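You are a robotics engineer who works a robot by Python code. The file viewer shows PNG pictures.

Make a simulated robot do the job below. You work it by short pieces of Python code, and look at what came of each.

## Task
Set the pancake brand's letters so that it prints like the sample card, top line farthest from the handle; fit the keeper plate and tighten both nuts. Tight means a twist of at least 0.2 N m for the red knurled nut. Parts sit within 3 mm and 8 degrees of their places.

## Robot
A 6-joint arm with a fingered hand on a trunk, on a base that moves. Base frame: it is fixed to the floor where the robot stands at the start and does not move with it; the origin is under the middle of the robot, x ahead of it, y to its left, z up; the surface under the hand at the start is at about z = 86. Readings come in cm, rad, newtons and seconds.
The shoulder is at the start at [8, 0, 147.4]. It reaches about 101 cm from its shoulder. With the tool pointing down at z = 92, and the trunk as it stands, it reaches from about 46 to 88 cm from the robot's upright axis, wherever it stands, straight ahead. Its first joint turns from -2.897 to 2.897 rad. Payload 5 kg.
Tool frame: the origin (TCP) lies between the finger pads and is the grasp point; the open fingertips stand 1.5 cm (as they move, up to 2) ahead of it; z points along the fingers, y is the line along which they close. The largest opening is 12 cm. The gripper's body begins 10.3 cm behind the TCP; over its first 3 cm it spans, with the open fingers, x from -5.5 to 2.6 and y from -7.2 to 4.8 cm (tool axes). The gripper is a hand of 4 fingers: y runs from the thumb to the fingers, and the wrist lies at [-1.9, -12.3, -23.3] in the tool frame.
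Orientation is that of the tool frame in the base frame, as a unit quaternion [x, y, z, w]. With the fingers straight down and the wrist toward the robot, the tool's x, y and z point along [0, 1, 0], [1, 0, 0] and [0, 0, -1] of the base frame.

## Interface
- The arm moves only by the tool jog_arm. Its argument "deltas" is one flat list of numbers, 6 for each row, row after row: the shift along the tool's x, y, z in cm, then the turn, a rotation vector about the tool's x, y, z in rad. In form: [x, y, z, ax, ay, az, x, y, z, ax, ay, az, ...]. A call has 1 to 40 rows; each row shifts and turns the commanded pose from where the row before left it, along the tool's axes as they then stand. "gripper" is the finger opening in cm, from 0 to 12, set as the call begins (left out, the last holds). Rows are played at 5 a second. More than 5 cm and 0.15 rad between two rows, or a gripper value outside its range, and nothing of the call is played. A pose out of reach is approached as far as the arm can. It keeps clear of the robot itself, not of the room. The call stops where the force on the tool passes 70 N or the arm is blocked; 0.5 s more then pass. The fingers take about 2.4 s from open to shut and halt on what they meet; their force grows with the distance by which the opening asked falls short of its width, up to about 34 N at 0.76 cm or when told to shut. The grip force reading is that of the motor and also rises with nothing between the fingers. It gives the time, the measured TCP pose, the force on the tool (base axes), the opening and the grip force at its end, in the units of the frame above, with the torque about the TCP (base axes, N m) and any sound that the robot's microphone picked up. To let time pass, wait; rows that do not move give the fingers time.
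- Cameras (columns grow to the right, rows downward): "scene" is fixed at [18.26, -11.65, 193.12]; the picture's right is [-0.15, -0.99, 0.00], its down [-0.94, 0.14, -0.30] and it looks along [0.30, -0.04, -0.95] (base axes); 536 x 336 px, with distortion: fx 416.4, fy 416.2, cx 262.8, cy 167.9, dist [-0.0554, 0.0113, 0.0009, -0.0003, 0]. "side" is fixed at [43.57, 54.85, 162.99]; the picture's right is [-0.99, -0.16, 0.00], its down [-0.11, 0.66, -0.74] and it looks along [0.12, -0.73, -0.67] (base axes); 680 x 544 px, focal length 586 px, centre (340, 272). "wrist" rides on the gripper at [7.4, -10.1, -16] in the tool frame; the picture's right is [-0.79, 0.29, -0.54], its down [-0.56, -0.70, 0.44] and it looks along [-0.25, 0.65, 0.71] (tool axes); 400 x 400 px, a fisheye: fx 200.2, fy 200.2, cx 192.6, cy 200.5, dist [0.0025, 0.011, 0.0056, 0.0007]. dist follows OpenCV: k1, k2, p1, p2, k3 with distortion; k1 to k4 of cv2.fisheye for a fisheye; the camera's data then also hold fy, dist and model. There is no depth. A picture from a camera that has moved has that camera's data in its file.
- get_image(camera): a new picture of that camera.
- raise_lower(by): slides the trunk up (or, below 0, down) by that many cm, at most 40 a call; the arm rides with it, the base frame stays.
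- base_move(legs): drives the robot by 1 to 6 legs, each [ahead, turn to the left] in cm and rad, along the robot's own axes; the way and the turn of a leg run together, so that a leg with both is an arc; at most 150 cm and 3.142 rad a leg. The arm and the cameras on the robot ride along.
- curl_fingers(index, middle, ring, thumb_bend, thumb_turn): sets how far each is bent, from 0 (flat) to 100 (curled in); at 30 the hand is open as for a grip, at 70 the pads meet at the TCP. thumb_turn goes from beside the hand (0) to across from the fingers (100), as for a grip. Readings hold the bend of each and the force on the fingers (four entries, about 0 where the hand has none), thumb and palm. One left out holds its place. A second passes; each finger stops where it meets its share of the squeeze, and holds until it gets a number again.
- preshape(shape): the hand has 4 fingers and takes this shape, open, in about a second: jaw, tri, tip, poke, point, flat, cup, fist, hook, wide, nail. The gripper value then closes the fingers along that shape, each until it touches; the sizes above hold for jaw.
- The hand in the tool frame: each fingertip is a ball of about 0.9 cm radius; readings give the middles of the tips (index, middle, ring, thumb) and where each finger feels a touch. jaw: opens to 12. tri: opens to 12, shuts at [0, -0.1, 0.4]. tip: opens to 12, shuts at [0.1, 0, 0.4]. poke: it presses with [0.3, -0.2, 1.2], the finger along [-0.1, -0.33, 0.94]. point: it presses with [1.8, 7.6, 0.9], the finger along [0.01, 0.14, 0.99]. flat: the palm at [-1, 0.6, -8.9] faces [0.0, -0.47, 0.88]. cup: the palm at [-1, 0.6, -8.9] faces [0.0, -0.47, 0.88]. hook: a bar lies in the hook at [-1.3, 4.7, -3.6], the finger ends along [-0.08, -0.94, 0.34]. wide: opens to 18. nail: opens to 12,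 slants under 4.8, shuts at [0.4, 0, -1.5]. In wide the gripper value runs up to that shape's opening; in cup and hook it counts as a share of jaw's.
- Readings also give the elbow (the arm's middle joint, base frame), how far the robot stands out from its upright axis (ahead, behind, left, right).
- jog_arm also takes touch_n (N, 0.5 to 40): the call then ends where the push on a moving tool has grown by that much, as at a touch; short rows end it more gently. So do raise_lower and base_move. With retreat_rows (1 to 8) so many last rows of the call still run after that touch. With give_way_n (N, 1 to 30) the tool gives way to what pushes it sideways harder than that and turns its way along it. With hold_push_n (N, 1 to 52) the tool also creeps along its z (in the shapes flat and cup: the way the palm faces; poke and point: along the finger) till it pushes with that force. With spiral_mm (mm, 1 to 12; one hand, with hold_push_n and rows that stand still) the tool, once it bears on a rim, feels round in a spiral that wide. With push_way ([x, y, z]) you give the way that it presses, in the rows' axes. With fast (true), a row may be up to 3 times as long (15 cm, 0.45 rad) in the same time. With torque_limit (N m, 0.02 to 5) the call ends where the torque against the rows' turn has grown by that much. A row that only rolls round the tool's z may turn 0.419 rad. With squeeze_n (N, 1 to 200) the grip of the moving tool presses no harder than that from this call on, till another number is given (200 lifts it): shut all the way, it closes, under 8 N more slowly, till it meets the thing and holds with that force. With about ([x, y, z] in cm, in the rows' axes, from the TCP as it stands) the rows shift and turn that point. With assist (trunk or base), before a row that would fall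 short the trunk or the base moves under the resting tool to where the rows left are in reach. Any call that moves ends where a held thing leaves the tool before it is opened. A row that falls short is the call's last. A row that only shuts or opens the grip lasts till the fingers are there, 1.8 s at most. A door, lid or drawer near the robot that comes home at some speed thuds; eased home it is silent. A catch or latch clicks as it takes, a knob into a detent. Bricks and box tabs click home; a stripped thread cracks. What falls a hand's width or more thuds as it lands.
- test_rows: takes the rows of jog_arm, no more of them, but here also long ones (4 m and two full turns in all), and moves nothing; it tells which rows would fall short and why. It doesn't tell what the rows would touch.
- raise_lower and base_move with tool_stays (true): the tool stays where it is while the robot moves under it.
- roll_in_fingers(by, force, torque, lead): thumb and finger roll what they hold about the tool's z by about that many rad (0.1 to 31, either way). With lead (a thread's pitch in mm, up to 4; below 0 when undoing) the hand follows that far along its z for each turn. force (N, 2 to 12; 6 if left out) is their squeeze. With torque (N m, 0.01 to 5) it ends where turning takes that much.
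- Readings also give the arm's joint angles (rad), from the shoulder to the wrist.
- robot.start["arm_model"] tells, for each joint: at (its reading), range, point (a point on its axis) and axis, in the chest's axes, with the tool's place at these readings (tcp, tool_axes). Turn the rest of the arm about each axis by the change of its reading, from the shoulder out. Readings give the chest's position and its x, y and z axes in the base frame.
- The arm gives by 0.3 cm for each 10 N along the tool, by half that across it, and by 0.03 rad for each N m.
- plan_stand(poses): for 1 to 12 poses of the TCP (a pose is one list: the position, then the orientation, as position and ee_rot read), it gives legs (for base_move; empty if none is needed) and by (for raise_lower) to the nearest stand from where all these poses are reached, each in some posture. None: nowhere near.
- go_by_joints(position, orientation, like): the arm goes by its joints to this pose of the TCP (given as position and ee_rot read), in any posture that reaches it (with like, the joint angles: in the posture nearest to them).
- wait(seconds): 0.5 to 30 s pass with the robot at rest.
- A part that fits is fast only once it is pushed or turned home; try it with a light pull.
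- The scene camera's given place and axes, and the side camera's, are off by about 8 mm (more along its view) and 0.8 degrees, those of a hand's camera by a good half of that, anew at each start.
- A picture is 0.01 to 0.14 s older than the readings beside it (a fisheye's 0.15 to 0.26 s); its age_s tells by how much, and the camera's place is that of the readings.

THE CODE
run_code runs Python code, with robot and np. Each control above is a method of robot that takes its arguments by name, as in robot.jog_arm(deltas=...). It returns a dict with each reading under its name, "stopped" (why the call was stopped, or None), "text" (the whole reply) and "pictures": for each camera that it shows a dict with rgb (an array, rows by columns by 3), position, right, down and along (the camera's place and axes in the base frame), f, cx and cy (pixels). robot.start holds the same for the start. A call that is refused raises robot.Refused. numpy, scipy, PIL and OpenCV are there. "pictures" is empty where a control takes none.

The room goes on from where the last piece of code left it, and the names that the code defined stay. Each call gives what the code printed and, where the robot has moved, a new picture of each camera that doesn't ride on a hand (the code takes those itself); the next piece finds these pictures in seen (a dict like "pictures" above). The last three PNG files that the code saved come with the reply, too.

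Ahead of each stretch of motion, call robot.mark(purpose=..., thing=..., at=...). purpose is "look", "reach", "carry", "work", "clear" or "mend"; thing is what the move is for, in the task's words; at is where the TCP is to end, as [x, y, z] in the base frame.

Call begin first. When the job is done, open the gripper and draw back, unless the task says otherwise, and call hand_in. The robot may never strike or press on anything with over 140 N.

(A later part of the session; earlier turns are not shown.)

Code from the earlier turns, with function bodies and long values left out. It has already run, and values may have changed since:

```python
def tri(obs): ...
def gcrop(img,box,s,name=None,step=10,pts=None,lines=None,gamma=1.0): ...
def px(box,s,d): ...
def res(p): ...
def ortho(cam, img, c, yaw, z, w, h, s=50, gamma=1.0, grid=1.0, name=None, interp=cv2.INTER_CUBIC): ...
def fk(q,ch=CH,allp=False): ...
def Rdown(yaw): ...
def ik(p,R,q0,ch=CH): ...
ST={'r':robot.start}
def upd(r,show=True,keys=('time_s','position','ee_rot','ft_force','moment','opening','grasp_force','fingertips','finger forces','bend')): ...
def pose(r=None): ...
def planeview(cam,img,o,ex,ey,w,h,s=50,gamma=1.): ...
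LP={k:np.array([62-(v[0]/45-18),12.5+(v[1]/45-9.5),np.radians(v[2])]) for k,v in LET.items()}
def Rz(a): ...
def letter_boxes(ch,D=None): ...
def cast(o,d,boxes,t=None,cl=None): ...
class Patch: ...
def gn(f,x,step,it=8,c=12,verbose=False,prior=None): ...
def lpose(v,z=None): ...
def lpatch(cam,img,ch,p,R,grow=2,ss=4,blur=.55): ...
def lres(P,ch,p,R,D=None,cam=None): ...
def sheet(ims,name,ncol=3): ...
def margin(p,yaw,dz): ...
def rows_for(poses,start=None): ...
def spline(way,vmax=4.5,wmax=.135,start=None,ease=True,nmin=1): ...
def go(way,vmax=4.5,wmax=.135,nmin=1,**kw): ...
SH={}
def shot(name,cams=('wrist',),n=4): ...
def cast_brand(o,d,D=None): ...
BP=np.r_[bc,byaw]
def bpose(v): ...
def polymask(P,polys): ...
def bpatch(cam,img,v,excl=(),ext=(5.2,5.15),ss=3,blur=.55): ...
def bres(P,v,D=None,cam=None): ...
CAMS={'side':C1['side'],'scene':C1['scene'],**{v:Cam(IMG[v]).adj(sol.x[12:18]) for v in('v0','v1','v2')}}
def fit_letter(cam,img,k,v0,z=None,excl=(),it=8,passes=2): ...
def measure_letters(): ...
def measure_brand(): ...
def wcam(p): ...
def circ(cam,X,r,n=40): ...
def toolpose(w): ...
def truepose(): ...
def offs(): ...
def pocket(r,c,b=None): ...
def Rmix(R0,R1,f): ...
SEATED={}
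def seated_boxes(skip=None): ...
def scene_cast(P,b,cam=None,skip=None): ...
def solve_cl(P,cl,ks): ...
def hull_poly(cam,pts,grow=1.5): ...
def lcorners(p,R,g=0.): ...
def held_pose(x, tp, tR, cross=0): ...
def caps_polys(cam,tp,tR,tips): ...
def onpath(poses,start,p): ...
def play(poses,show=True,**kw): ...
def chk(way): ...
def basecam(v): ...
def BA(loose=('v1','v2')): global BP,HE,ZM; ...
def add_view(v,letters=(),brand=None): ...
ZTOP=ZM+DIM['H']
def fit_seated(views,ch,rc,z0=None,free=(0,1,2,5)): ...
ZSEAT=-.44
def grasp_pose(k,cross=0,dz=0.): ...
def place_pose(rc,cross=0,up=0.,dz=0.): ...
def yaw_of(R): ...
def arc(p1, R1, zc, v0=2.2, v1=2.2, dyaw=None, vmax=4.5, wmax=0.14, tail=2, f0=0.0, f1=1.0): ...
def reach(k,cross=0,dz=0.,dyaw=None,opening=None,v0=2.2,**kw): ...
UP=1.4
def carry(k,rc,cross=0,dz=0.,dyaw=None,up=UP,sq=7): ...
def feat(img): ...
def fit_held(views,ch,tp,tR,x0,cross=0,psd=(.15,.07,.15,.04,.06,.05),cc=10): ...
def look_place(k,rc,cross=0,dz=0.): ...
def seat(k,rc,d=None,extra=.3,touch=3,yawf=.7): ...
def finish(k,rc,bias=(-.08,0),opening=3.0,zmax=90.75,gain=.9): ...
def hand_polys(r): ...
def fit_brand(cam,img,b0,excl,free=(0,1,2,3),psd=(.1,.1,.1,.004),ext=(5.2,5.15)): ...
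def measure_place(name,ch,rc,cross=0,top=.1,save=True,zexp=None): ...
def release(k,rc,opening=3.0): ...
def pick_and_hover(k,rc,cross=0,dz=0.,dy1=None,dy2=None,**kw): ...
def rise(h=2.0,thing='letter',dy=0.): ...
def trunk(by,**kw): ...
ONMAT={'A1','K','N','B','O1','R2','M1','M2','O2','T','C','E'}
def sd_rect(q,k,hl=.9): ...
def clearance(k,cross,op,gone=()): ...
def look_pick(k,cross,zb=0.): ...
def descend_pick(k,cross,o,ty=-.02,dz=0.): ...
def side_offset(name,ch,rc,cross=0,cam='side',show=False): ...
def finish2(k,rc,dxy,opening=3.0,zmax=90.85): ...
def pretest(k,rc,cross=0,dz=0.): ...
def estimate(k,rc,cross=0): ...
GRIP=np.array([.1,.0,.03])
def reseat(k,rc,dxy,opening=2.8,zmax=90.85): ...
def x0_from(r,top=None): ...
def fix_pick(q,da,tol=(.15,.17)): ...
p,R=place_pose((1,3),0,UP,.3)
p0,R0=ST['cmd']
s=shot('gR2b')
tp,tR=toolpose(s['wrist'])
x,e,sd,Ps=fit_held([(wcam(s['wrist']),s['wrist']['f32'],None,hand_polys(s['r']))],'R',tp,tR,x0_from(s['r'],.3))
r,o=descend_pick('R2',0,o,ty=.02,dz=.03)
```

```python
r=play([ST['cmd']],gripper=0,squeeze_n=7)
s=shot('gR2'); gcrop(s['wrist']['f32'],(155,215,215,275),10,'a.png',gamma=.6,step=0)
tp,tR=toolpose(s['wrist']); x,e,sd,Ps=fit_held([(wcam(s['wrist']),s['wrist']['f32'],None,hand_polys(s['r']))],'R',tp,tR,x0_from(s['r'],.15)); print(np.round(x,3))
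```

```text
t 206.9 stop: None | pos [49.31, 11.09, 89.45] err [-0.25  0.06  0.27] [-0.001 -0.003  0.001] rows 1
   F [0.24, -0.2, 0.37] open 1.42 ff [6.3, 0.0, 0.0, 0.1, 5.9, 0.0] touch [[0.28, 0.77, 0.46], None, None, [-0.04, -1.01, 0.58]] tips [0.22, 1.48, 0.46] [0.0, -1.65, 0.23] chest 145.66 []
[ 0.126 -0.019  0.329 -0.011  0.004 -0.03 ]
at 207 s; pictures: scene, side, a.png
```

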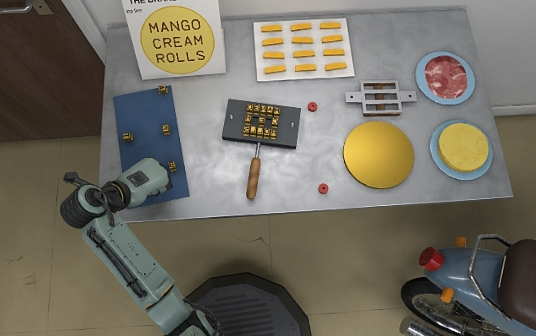

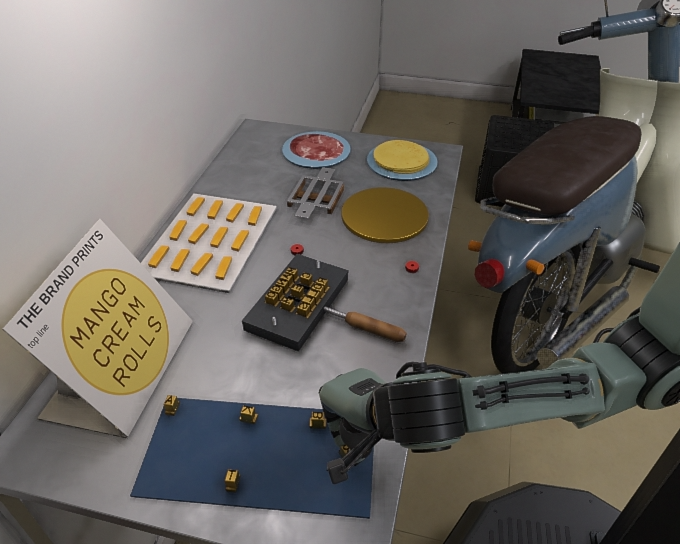

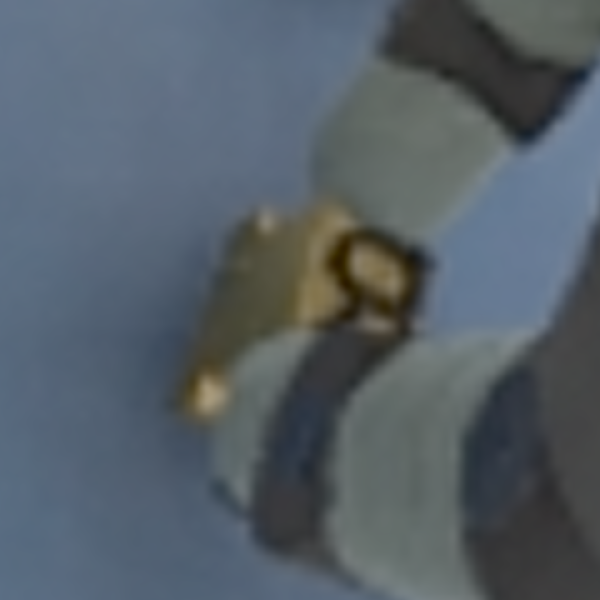

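```python
p0,R0=ST['cmd']
r=play([(p0,R0),(p0-[0,0,.22],R0)],gripper=2.2)
r=play([ST['cmd']],gripper=0,squeeze_n=7)
s=shot('gR2'); gcrop(s['wrist']['f32'],(155,215,215,275),10,'a.png',gamma=.6,step=0)
tp,tR=toolpose(s['wrist']); x,e,sd,Ps=fit_held([(wcam(s['wrist']),s['wrist']['f32'],None,hand_polys(s['r']))],'R',tp,tR,x0_from(s['r'],.15)); print(np.round(x,3),tp,ST['cmd'][0])
```

```text
t 208.6 stop: None | pos [49.35, 11.2, 89.11] err [-0.21  0.17  0.15] [-0.001 -0.003  0.001] rows 2
   F [0.8, 0.7, -0.7] open 2.04 ff [0.0, 0.0, 0.1, 0.0, 0.0, 0.0] touch None tips [0.02, 1.9, 0.43] [0.07, -1.94, 0.31] chest 145.66 []
t 209.7 stop: None | pos [49.35, 11.21, 89.1] err [-0.21  0.18  0.14] [-0.001 -0.003  0.001] rows 1
   F [-0.24, -0.07, 0.48] open 1.4 ff [7.0, 0.0, 0.1, 0.0, 7.0, 0.0] touch [[0.08, 0.93, 0.51], None, None, [-0.02, -0.87, 0.3]] tips [0.24, 1.5, 0.53] [0.06, -1.64, 0.25] chest 145.66 []
[ 0.165  0.05   0.043  0.024  0.018 -0.039] [49.36537174 11.15039361 89.07522858] [49.56177389 11.02942162 88.95785474]
at 210 s; pictures: scene, side, a.png
```

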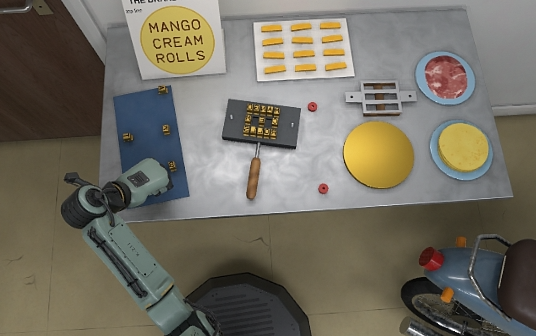

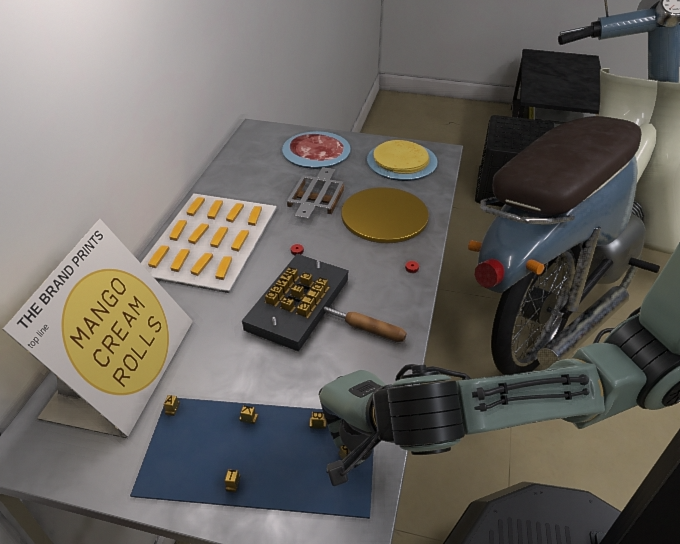

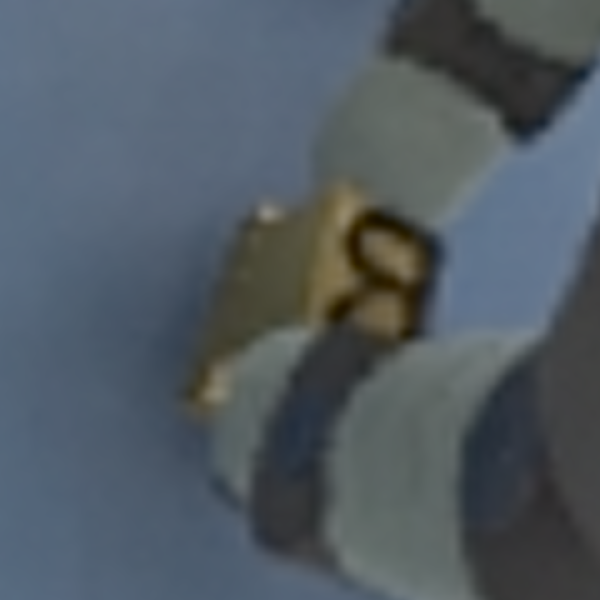

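```python
def carry2(k,rc,up,dz=0.,zc=95.0,v0=3.0):
    p,R=place_pose(rc,0,up,dz); ps=arc(p,R,zc,v0=v0,v1=2.2,vmax=4.2)
    t=robot.test_rows(deltas=rows_for(ps))['text']
    if not t.startswith('every'): print(t); return None
    robot.mark(purpose='carry',thing='letter '+k[0],at=[float(v) for v in p-[0,0,.6]])
    play(ps); shot('hov'+k,('wrist','side'),6); look_place(k,rc,0,dz); estimate(k,rc)
    s=SH['hov'+k]; uv=CAMS['side'].proj(pocket(*rc)[0]+[0,0,2]).astype(int); gcrop(s['side']['f32'],(uv[0]-30,uv[1]-25,uv[0]+30,uv[1]+25),14,'b.png',gamma=.6,step=0)
carry2('R2',(1,3),1.75); ONMAT.discard('R2')
```

```text
t 213.3 stop: None | pos [62.42, -20.44, 92.29] err [-0.08 -0.06  0.09] [-0.002  0.003 -0.004] rows 17
   F [-0.07, 0.3, -0.32] open 1.3 ff [6.8, 0.0, 0.0, 0.0, 6.8, 0.0] touch [[0.03, 0.86, 0.52], None, None, [0.09, -0.85, 0.35]] tips [0.24, 1.5, 0.53] [0.06, -1.64, 0.25] chest 145.66 []
brand d [-0.152  0.109  0.143  0.001] 13.3 expected [-0.18 -0.01  0.01]
in hand [ 0.121  0.03   0.07   0.023 -0.    -0.012] 7.3 foot-pocket [ 0.135 -0.037  1.169] deg [-1.5 -0.3  0.5] by kinematics [ 0.016 -0.045  1.299]
side offset [ 0.162 -0.052] [0.02  0.025] 7.4 px 232
correction [ 0.203 -0.069]
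at 213 s; pictures: scene, side, a.png, b.png
```

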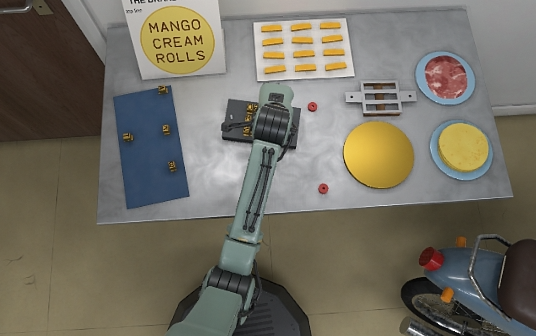

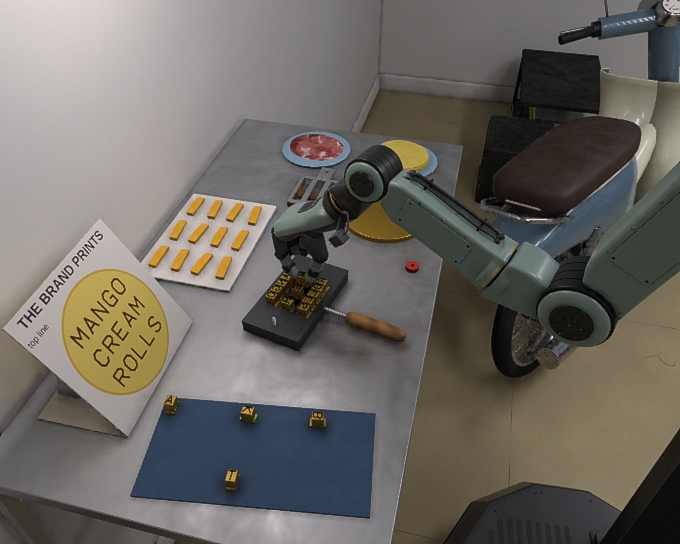

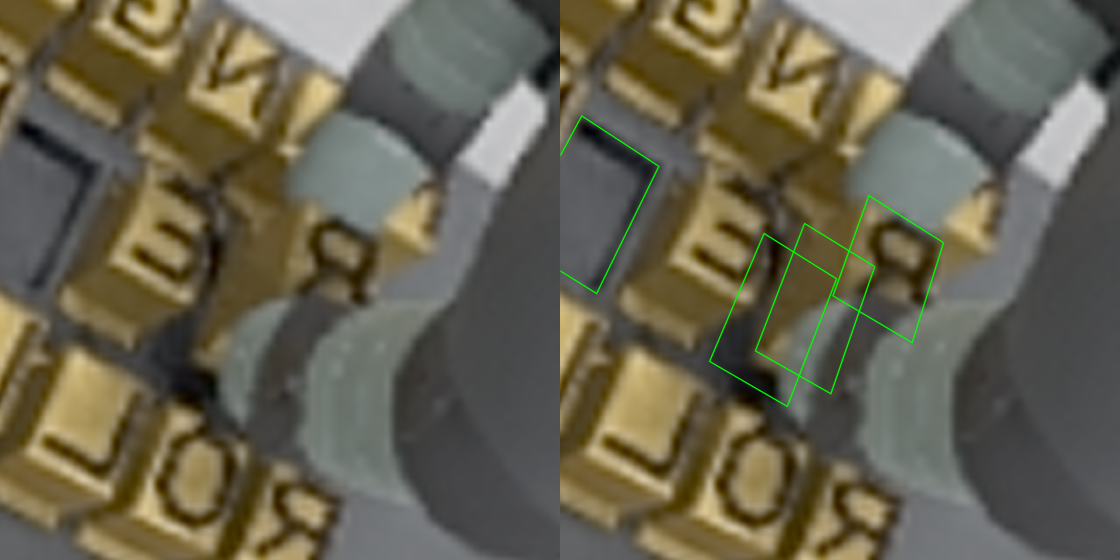

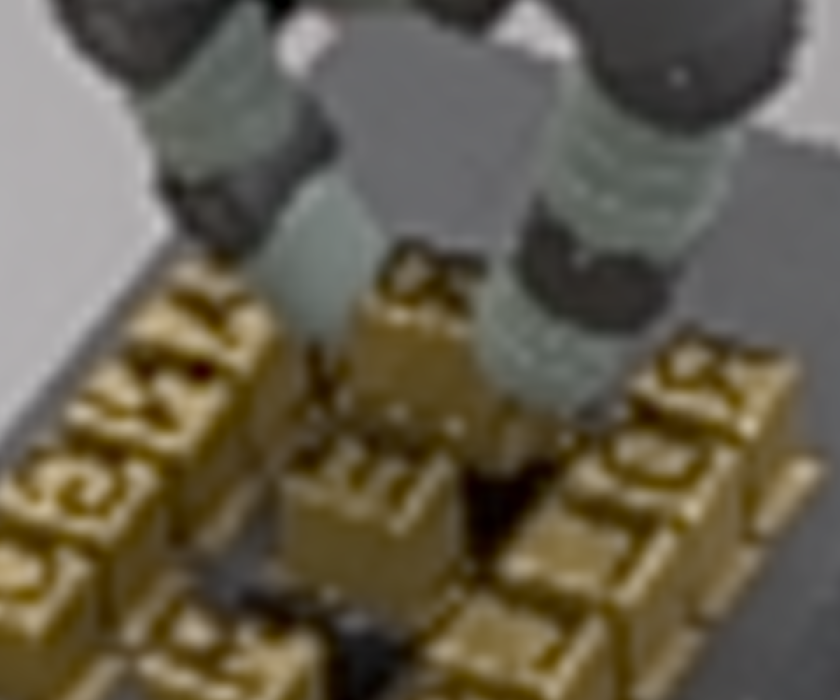

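```python
def lower_to_touch(k,rc,dxy,D=1.35,dz=0.):
    p0,R0=ST['cmd']; Rk=pocket(*rc)[1]; p=p0-Rk@np.r_[dxy,0]
    r=play([(p-[0,0,z],R0) for z in np.arange(.1,D+.01,.18)],touch_n=2.5); print('went down',round(p0[2]-r['position'][2],2))
    return remeasure(k,rc,dz)
def remeasure(k,rc,dz=0.):
    shot('hov'+k,('wrist','side'),6); look_place(k,rc,0,dz); estimate(k,rc)
    s=SH['hov'+k]; uv=CAMS['side'].proj(pocket(*rc)[0]+[0,0,2]).astype(int); gcrop(s['side']['f32'],(uv[0]-30,uv[1]-25,uv[0]+30,uv[1]+25),14,'b.png',gamma=.6,step=0)
lower_to_touch('R2',(1,3),(.16,-.05))
```

```text
t 215.4 stop: stopped in row 7: the force on the tool changed by as much as was asked; the commanded pose now lies on the row's line, as far along as the tool got | pos [62.46, -20.27, 91.37] err [-0.13 -0.03  0.35] [-0.002  0.003 -0.004] rows 7
   F [0.9, -0.1, 1.1] open 1.23 ff [7.6, 0.1, 0.1, 0.0, 8.6, 0.0] touch [[0.18, 0.9, 0.52], None, None, [0.11, -1.02, 0.45]] tips [0.19, 1.59, 0.49] [0.07, -1.59, 0.31] chest 145.66 []
went down 0.83
brand d [-0.143  0.112  0.191  0.001] 13.7 expected [-0.18  0.01  0.02]
in hand [0.133 0.097 0.082 0.012 0.022 0.013] 8.0 foot-pocket [-0.1    0.074  0.253] deg [-0.8  1.1 -0.9] by kinematics [-0.21   0.077  0.423]
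side offset [-0.049 -0.067] [0.026 0.023] 8.7 px 216
correction [-0.02  -0.022]
at 215 s; pictures: scene, side, a.png, b.png
```

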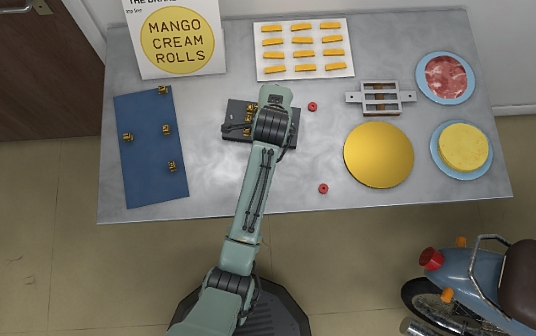

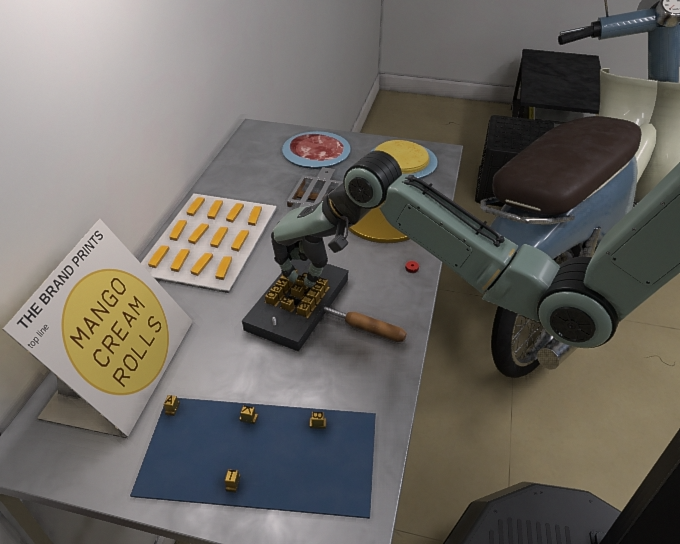

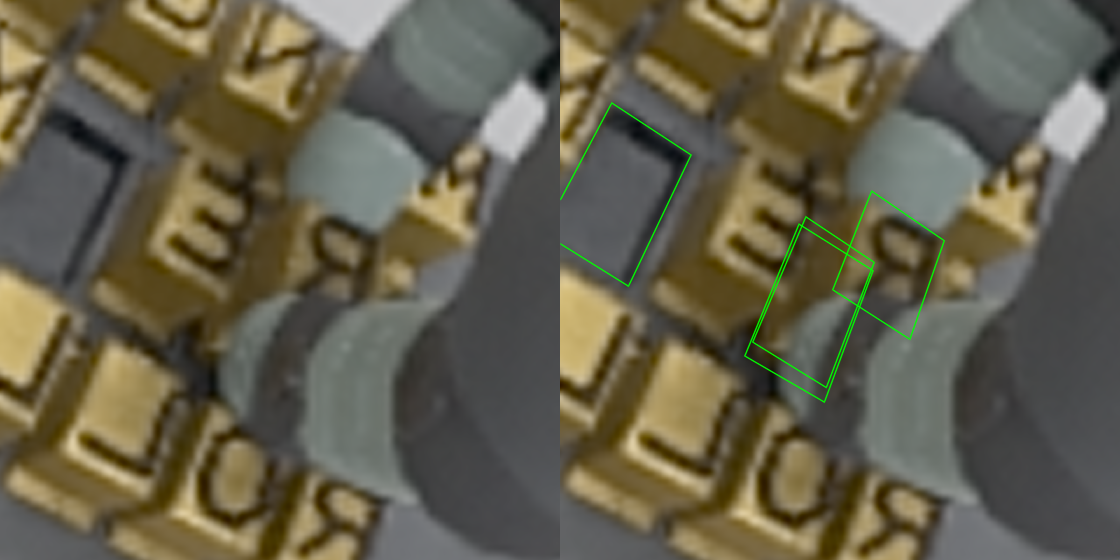

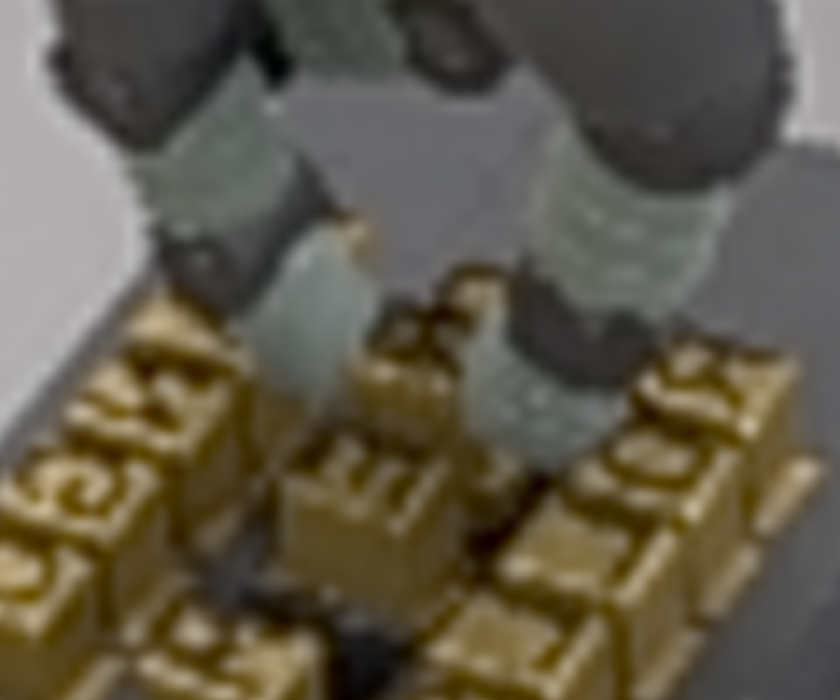

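```python
def check_seat(k,rc):
    s=shot('rel'+k,('wrist','side'),6); cw=wcam(s['wrist']); hp=hand_polys(s['r']); tp,tR=toolpose(s['wrist']); SEATED.pop(rc,None); Rk=pocket(*rc)[1]
    b,e,Pb=fit_brand(cw,s['wrist']['f32'],ST['m'][3],hp+[hull_poly(cw,lcorners(pocket(*rc,ST['m'][3])[0]+[0,0,ZSEAT],Rk,.4))])
    x,e,Ps=fit_seated([(cw,s['wrist']['f32'],b,hp)],k[0],rc,free=(2,3,4,5)); print('seat fit',np.round(x,2),round(e,1)); SEATED[rc]=k[0]
    uv=CAMS['side'].proj(pocket(*rc)[0]+[0,0,2]).astype(int); gcrop(s['side']['f32'],(uv[0]-30,uv[1]-25,uv[0]+30,uv[1]+25),14,'c.png',gamma=.6,step=0)
release('R2',(1,3),1.9); check_seat('R2',(1,3))
```

```text
t 216.7 stop: None | pos [62.49, -20.41, 91.41] err [-0.1  -0.17  0.04] [-0.002  0.003 -0.004] rows 1
   F [1.05, 0.18, 1.28] open 2.08 ff [0.3, 0.0, 0.0, 0.0, 2.1, 0.0] touch [None, None, None, [0.45, -2.41, 0.99]] tips [0.11, 1.76, 0.51] [0.06, -1.77, 0.2] chest 145.66 []
seat fit [ 0.    0.   -0.39 -0.01 -0.01  0.07] 7.1
at 217 s; pictures: scene, side, b.png, c.png
```

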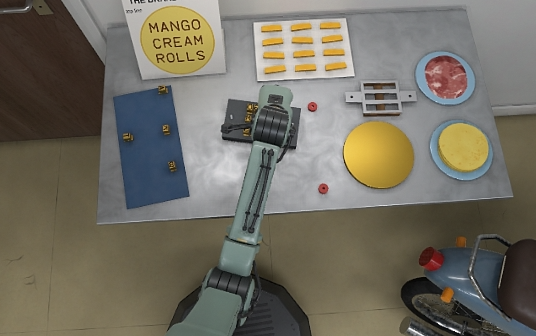

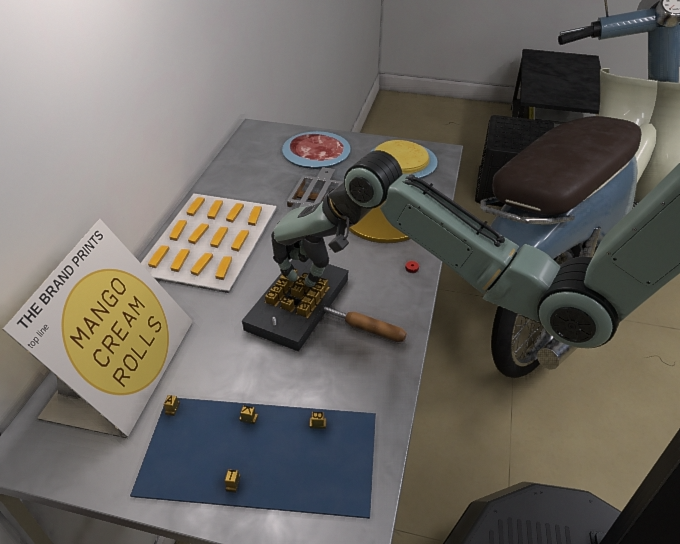

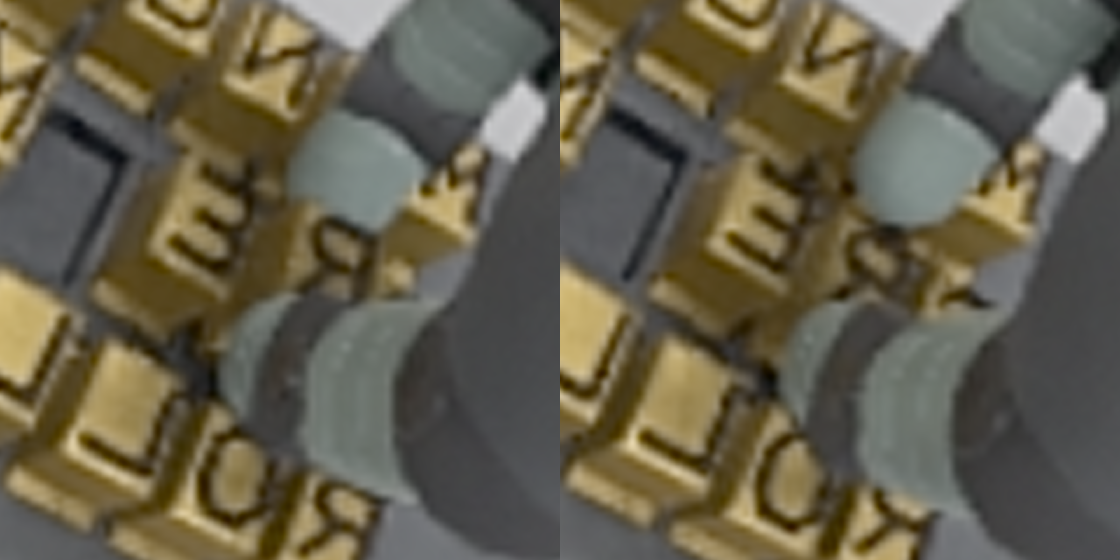

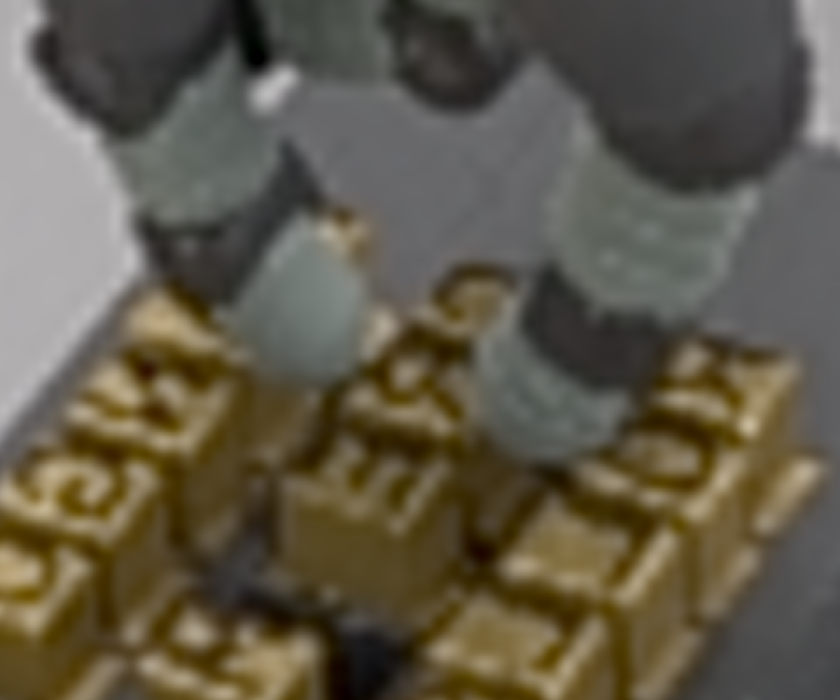

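```python
rise(1.5,dy=.05)
LP['A1']=np.array([77.22,7.27,np.radians(-90.6)])
p,R=grasp_pose('A1',0,-.03); DT=10.
ps=arc(p+[0,0,DT],R,98.,v0=0,v1=0,tail=0); t=robot.test_rows(deltas=rows_for(ps))['text']; print(t[:200])
robot.mark(purpose='reach',thing='letter A',at=[float(v) for v in p])
if t.startswith('every'):
    r=play(ps,gripper=2.9); print(r['joint angles'])
    s=shot('t2',('side','scene'),4)
    sheet([ortho(CAMS['scene'],s['scene']['f32'],BP[:2],BP[3],90.5,12,12,55,grid=0,gamma=.8),ortho(CAMS['side'],s['side']['f32'],BP[:2],BP[3],90.5,12,12,55,grid=0,gamma=.8)],'a.png',2)
```

```text
every row is in reach
fingertips at the last pose, as now bent (base frame): [[77.1, 5.4, 98.6], [75.9, 7.8, 104.7], [73.7, 8.1, 105.6], [77.0, 9.3, 98.8]]
t 221.2 stop: None | pos [76.86, 6.94, 99.06] err [-0.26 -0.33 -0.06] [-0.004  0.002  0.   ] rows 14
   F [0.0, 0.2, 0.1] open 2.92 ff [0.0, 0.0, 0.0, 0.0, 0.0, 0.1] touch None tips [0.1, 2.35, 0.44] [-0.07, -2.56, 0.19] chest 145.66 []
[-0.281, 0.976, 0.0, 0.597, -0.628, -1.751, 1.803]
at 221 s; pictures: scene, side, a.png
```

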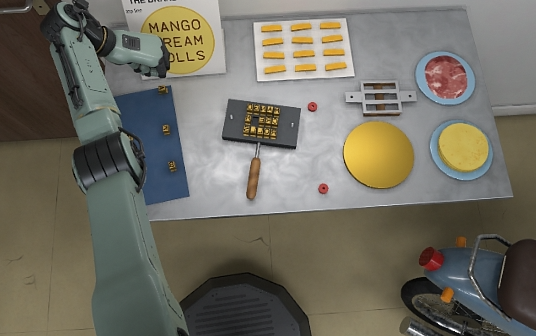

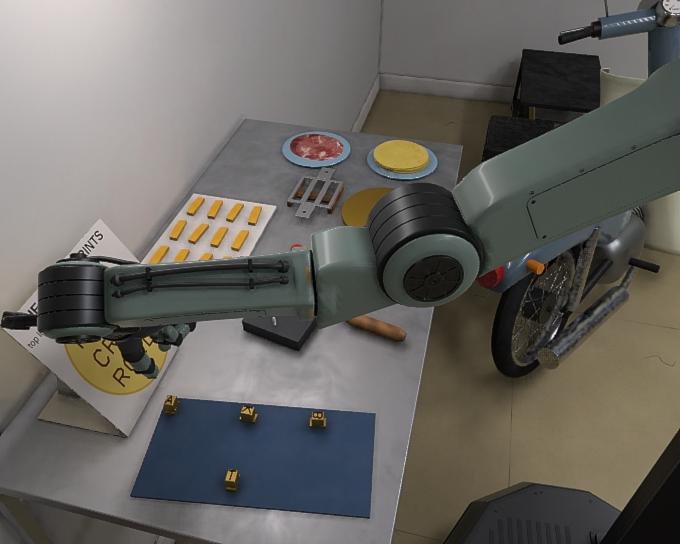

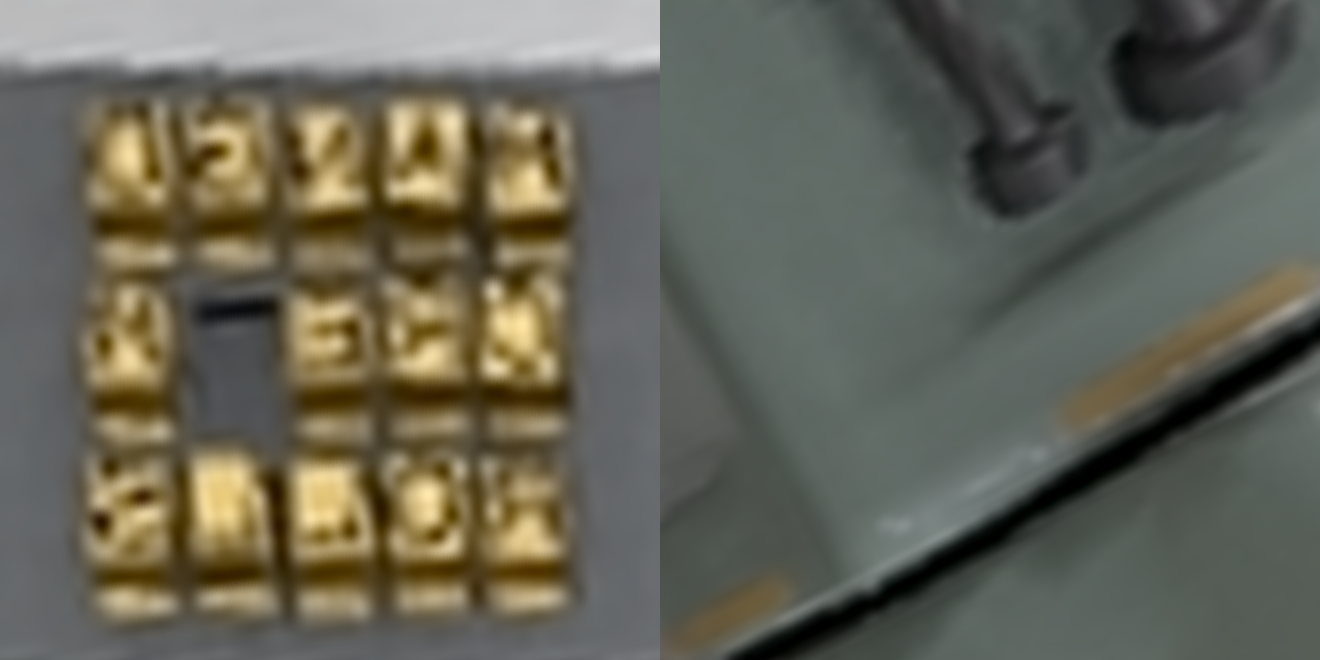

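```python
r=trunk(-8.4)
r=upd(robot.wait(seconds=.5),False); print(r['position'],r['chest position'],r['joint angles'])
def look_pick2(k):
    s=shot('pick'+k); tp,tR=toolpose(s['wrist']); pc,Rc=ST['cmd']; cw=wcam(s['wrist']); zt=(pc[2]+s['r']['position'][2]+tp[2])/3
    cw.pos=cw.pos+[0,0,zt-tp[2]]; tp[2]=zt
    img=s['wrist']['f32'].copy(); y=np.clip(img[...,0]*.6+img[...,1]*.4-img[...,2],0,None)
    x,e,P=fit_letter(cw,np.stack([y*2,y*2,y*2],-1),k,LP[k],excl=hand_polys(s['r']))
    q=tR.T@(np.array([x[0],x[1],ZTOP])-tp); da=(x[2]-yaw_of(tR)+np.pi)%(2*np.pi)-np.pi
    print('letter in tool',np.round(q,2),'yaw',round(np.degrees(da),1),'rms',round(e,1),'cam-cmd',np.round(tp-pc,2),'by reading',np.round(tR.T@(np.r_[LP[k][:2],ZTOP]-s['r']['position']),2))
    gcrop(s['wrist']['f32'],(150,205,230,295),6,'c.png',gamma=.7,step=0); return q,da
o=look_pick2('A1')
```

```text
trunk -8.37 None [77.03, 7.06, 90.63] [77.12  7.27 90.75]
[77.03, 7.06, 90.59] [-0.07, -0.06, 137.29] [-0.281, 0.979, 0.0, 0.59, -0.627, -1.744, 1.805]
letter in tool [ 0.33 -0.17  1.55] yaw -0.2 rms 8.4 cam-cmd [-0.11 -0.28 -0.08] by reading [ 0.19 -0.22  1.47]
at 223 s; pictures: scene, side, c.png
```

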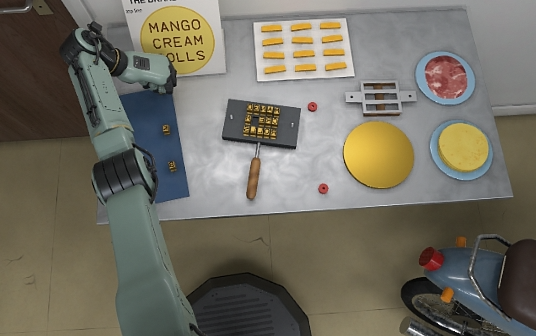

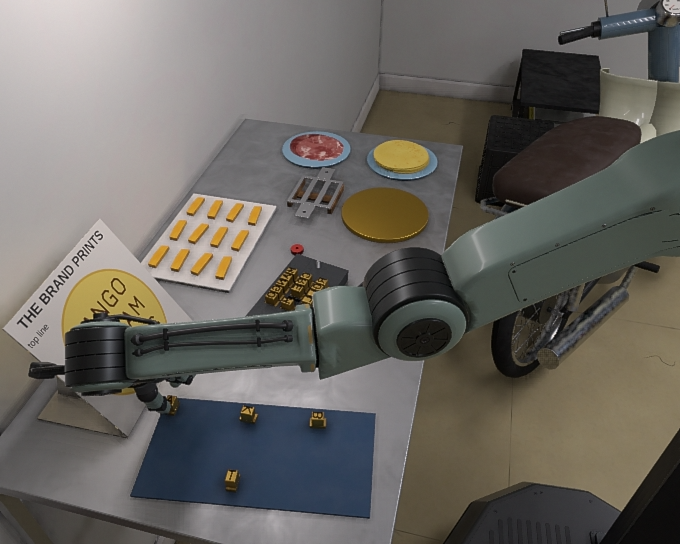

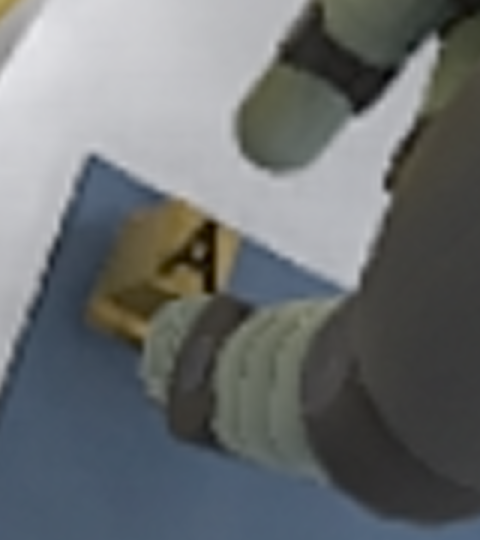

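```python
ST['cmd']=(np.array([77.03,7.04,90.66]),ST['cmd'][1])
q,da=o; p,R=ST['cmd']; p=p+R@np.r_[.17,-.19,0]; D=1.52
ps=[(p-[0,0,D*f],R) for f in(.1,.4,.75,1,1,1)]; print(robot.test_rows(deltas=rows_for(ps))['text'][:100])
r=play(ps,touch_n=2.5); o=look_pick2('A1')
if r['stopped'] is None and np.abs(o[0][:2]-GRIP[:2]).max()<.2:
    r=play([ST['cmd']],gripper=0,squeeze_n=7)
    s=shot('gA1'); gcrop(s['wrist']['f32'],(155,215,215,275),10,'a.png',gamma=.6,step=0)
    tp,tR=toolpose(s['wrist']); x,e,sd,Ps=fit_held([(wcam(s['wrist']),s['wrist']['f32'],None,hand_polys(s['r']))],'A',tp,tR,x0_from(s['r'],.1)); print(np.round(x,3))
```

```text
every row is in reach
fingertips at the last pose, as now bent (base frame): [[77.2, 5.0, 88.6], [76
t 224.6 stop: None | pos [77.11, 7.05, 89.22] err [-0.09 -0.18  0.08] [-0.002  0.002  0.002] rows 6
   F [0.12, -0.25, 0.22] open 2.92 ff [0.0, 0.0, 0.0, 0.0, 0.0, 0.1] touch None tips [0.1, 2.35, 0.44] [-0.07, -2.56, 0.19] chest 137.29 []
letter in tool [ 0.25 -0.14  0.03] yaw -0.2 rms 9.5 cam-cmd [-0.01 -0.16  0.01] by reading [ 0.11 -0.22  0.1 ]
t 226.1 stop: None | pos [77.09, 7.05, 89.18] err [-0.11 -0.18  0.04] [-0.002  0.002  0.002] rows 1
   F [0.21, 0.16, 0.01] open 1.7 ff [5.9, 0.0, 0.0, 0.0, 5.8, 0.1] touch [[0.15, 0.85, 0.39], None, None, [0.01, -0.94, 0.26]] tips [0.21, 1.47, 0.47] [-0.06, -1.65, 0.33] chest 137.29 []
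[ 0.235  0.009  0.069  0.02   0.003 -0.002]
at 226 s; pictures: scene, side, c.png, a.png
```

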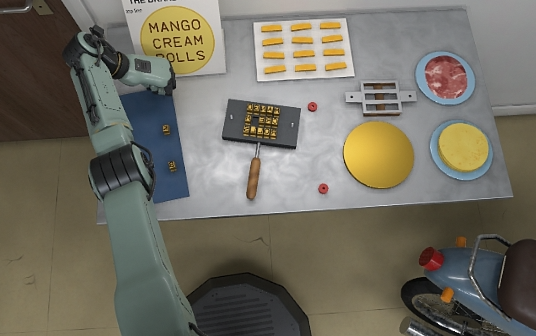

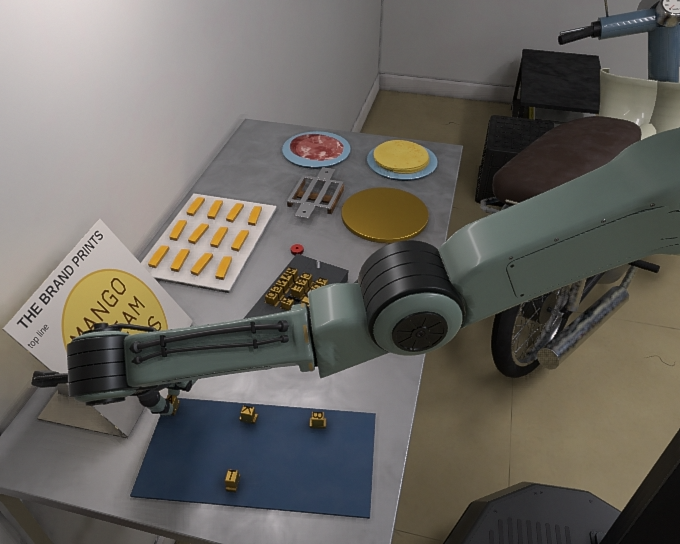

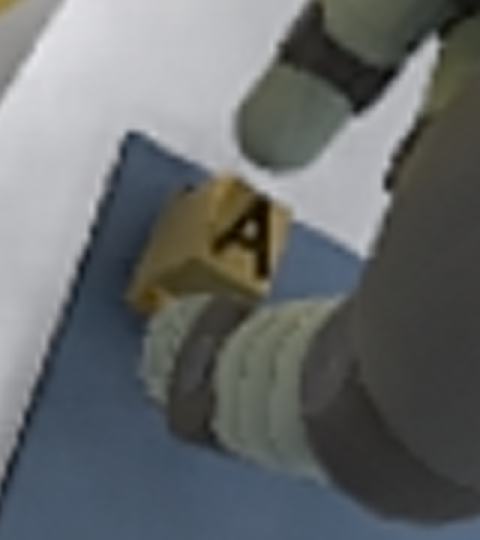

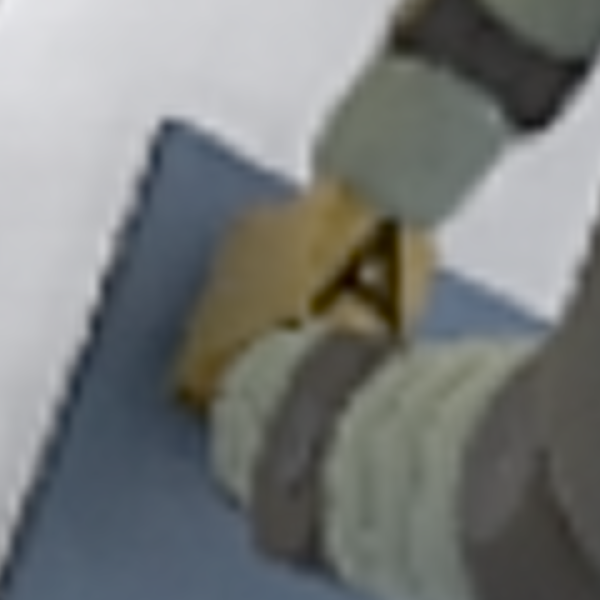

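```python
p,R=place_pose((1,1),0,.9)
robot.mark(purpose='carry',thing='letter A',at=[float(v) for v in p])
r=trunk(8.)
carry2('A1',(1,1),1.7,zc=96.5,v0=0); ONMAT.discard('A1')
```

```text
trunk 7.93 None [77.18, 7.05, 97.04] [77.2   7.23 97.07]
t 230.9 stop: None | pos [63.42, -16.9, 92.22] err [-0.11  0.03  0.07] [ 0.     0.    -0.004] rows 15
   F [-0.15, -0.3, -0.72] open 1.47 ff [5.3, 0.1, 0.0, 0.0, 5.4, 0.0] touch [[0.23, 0.81, 0.5], None, None, [-0.02, -1.0, 0.42]] tips [0.21, 1.47, 0.47] [-0.04, -1.83, 0.33] chest 145.22 []
brand d [-0.098  0.131  0.122  0.004] 13.2 expected [-0.15 -0.08  0.11]
in hand [ 0.265 -0.105  0.128  0.014 -0.008  0.005] 6.3 foot-pocket [ 0.069 -0.156  1.171] deg [-0.9 -0.4 -0.7] by kinematics [-0.151 -0.172  1.185]
side offset [ 0.086 -0.099] [0.018 0.021] 7.6 px 257
correction [ 0.133 -0.153]
at 231 s; pictures: scene, side, a.png, b.png
```

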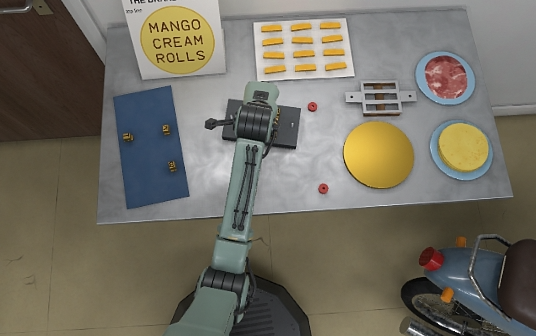

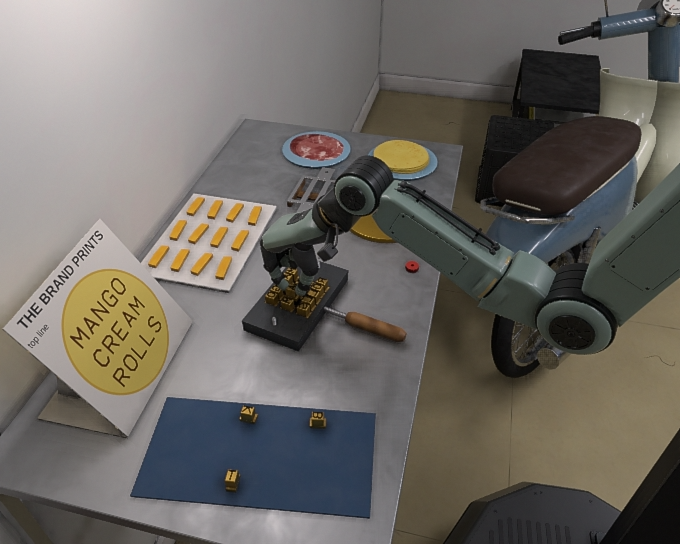

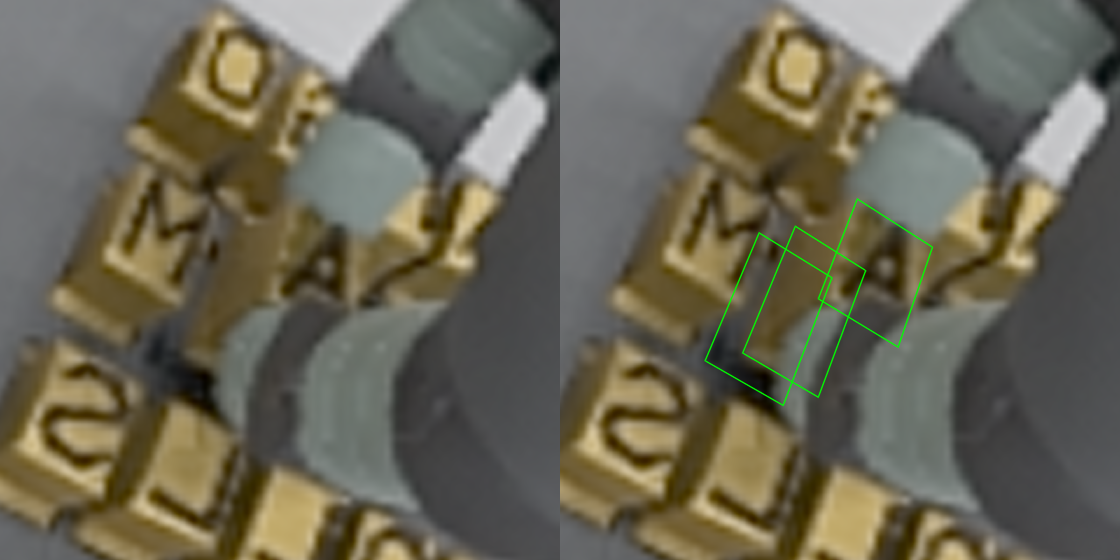

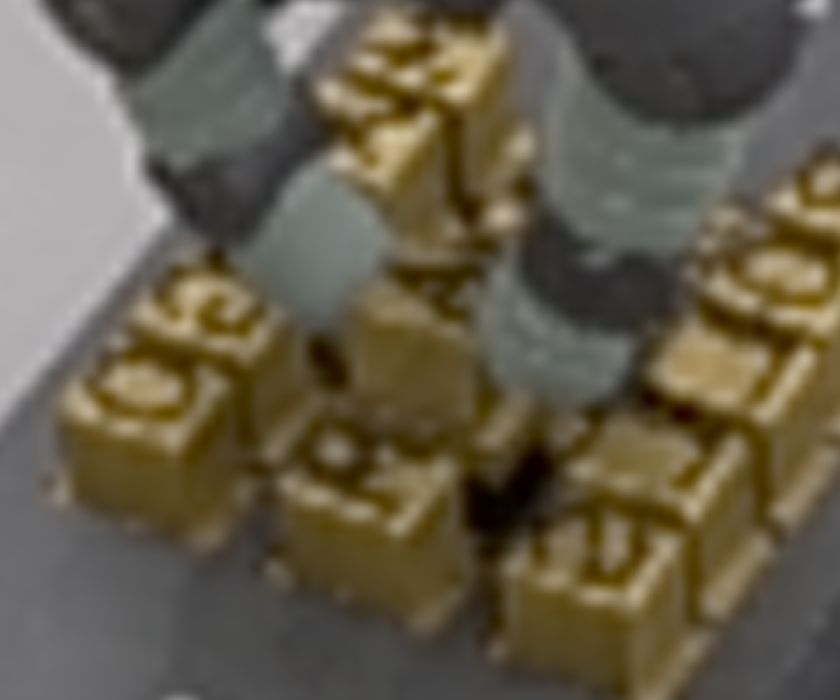

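```python
lower_to_touch('A1',(1,1),(.08,-.11))
```

```text
t 233.0 stop: stopped in row 7: the force on the tool changed by as much as was asked; the commanded pose now lies on the row's line, as far along as the tool got | pos [63.56, -16.94, 91.16] err [-0.1  -0.05  0.19] [ 0.     0.    -0.004] rows 7
   F [0.2, -0.4, -0.3] open 1.46 ff [6.2, 0.1, 0.0, 0.1, 6.8, 0.1] touch [[0.23, 0.91, 0.44], None, None, [0.11, -1.14, 0.42]] tips [0.21, 1.47, 0.47] [0.07, -1.72, 0.26] chest 145.14 []
went down 0.99
brand d [-0.07   0.121  0.138  0.002] 13.0 expected [-0.08 -0.07  0.16]
in hand [ 0.281 -0.026  0.063 -0.001  0.009 -0.007] 5.0 foot-pocket [-0.067  0.105  0.255] deg [-0.   0.6  0. ] by kinematics [-0.255  0.058  0.233]
side offset [0.014 0.1  ] [0.016 0.021] 8.0 px 234
correction [0.028 0.077]
at 233 s; pictures: scene, side, a.png, b.png
```

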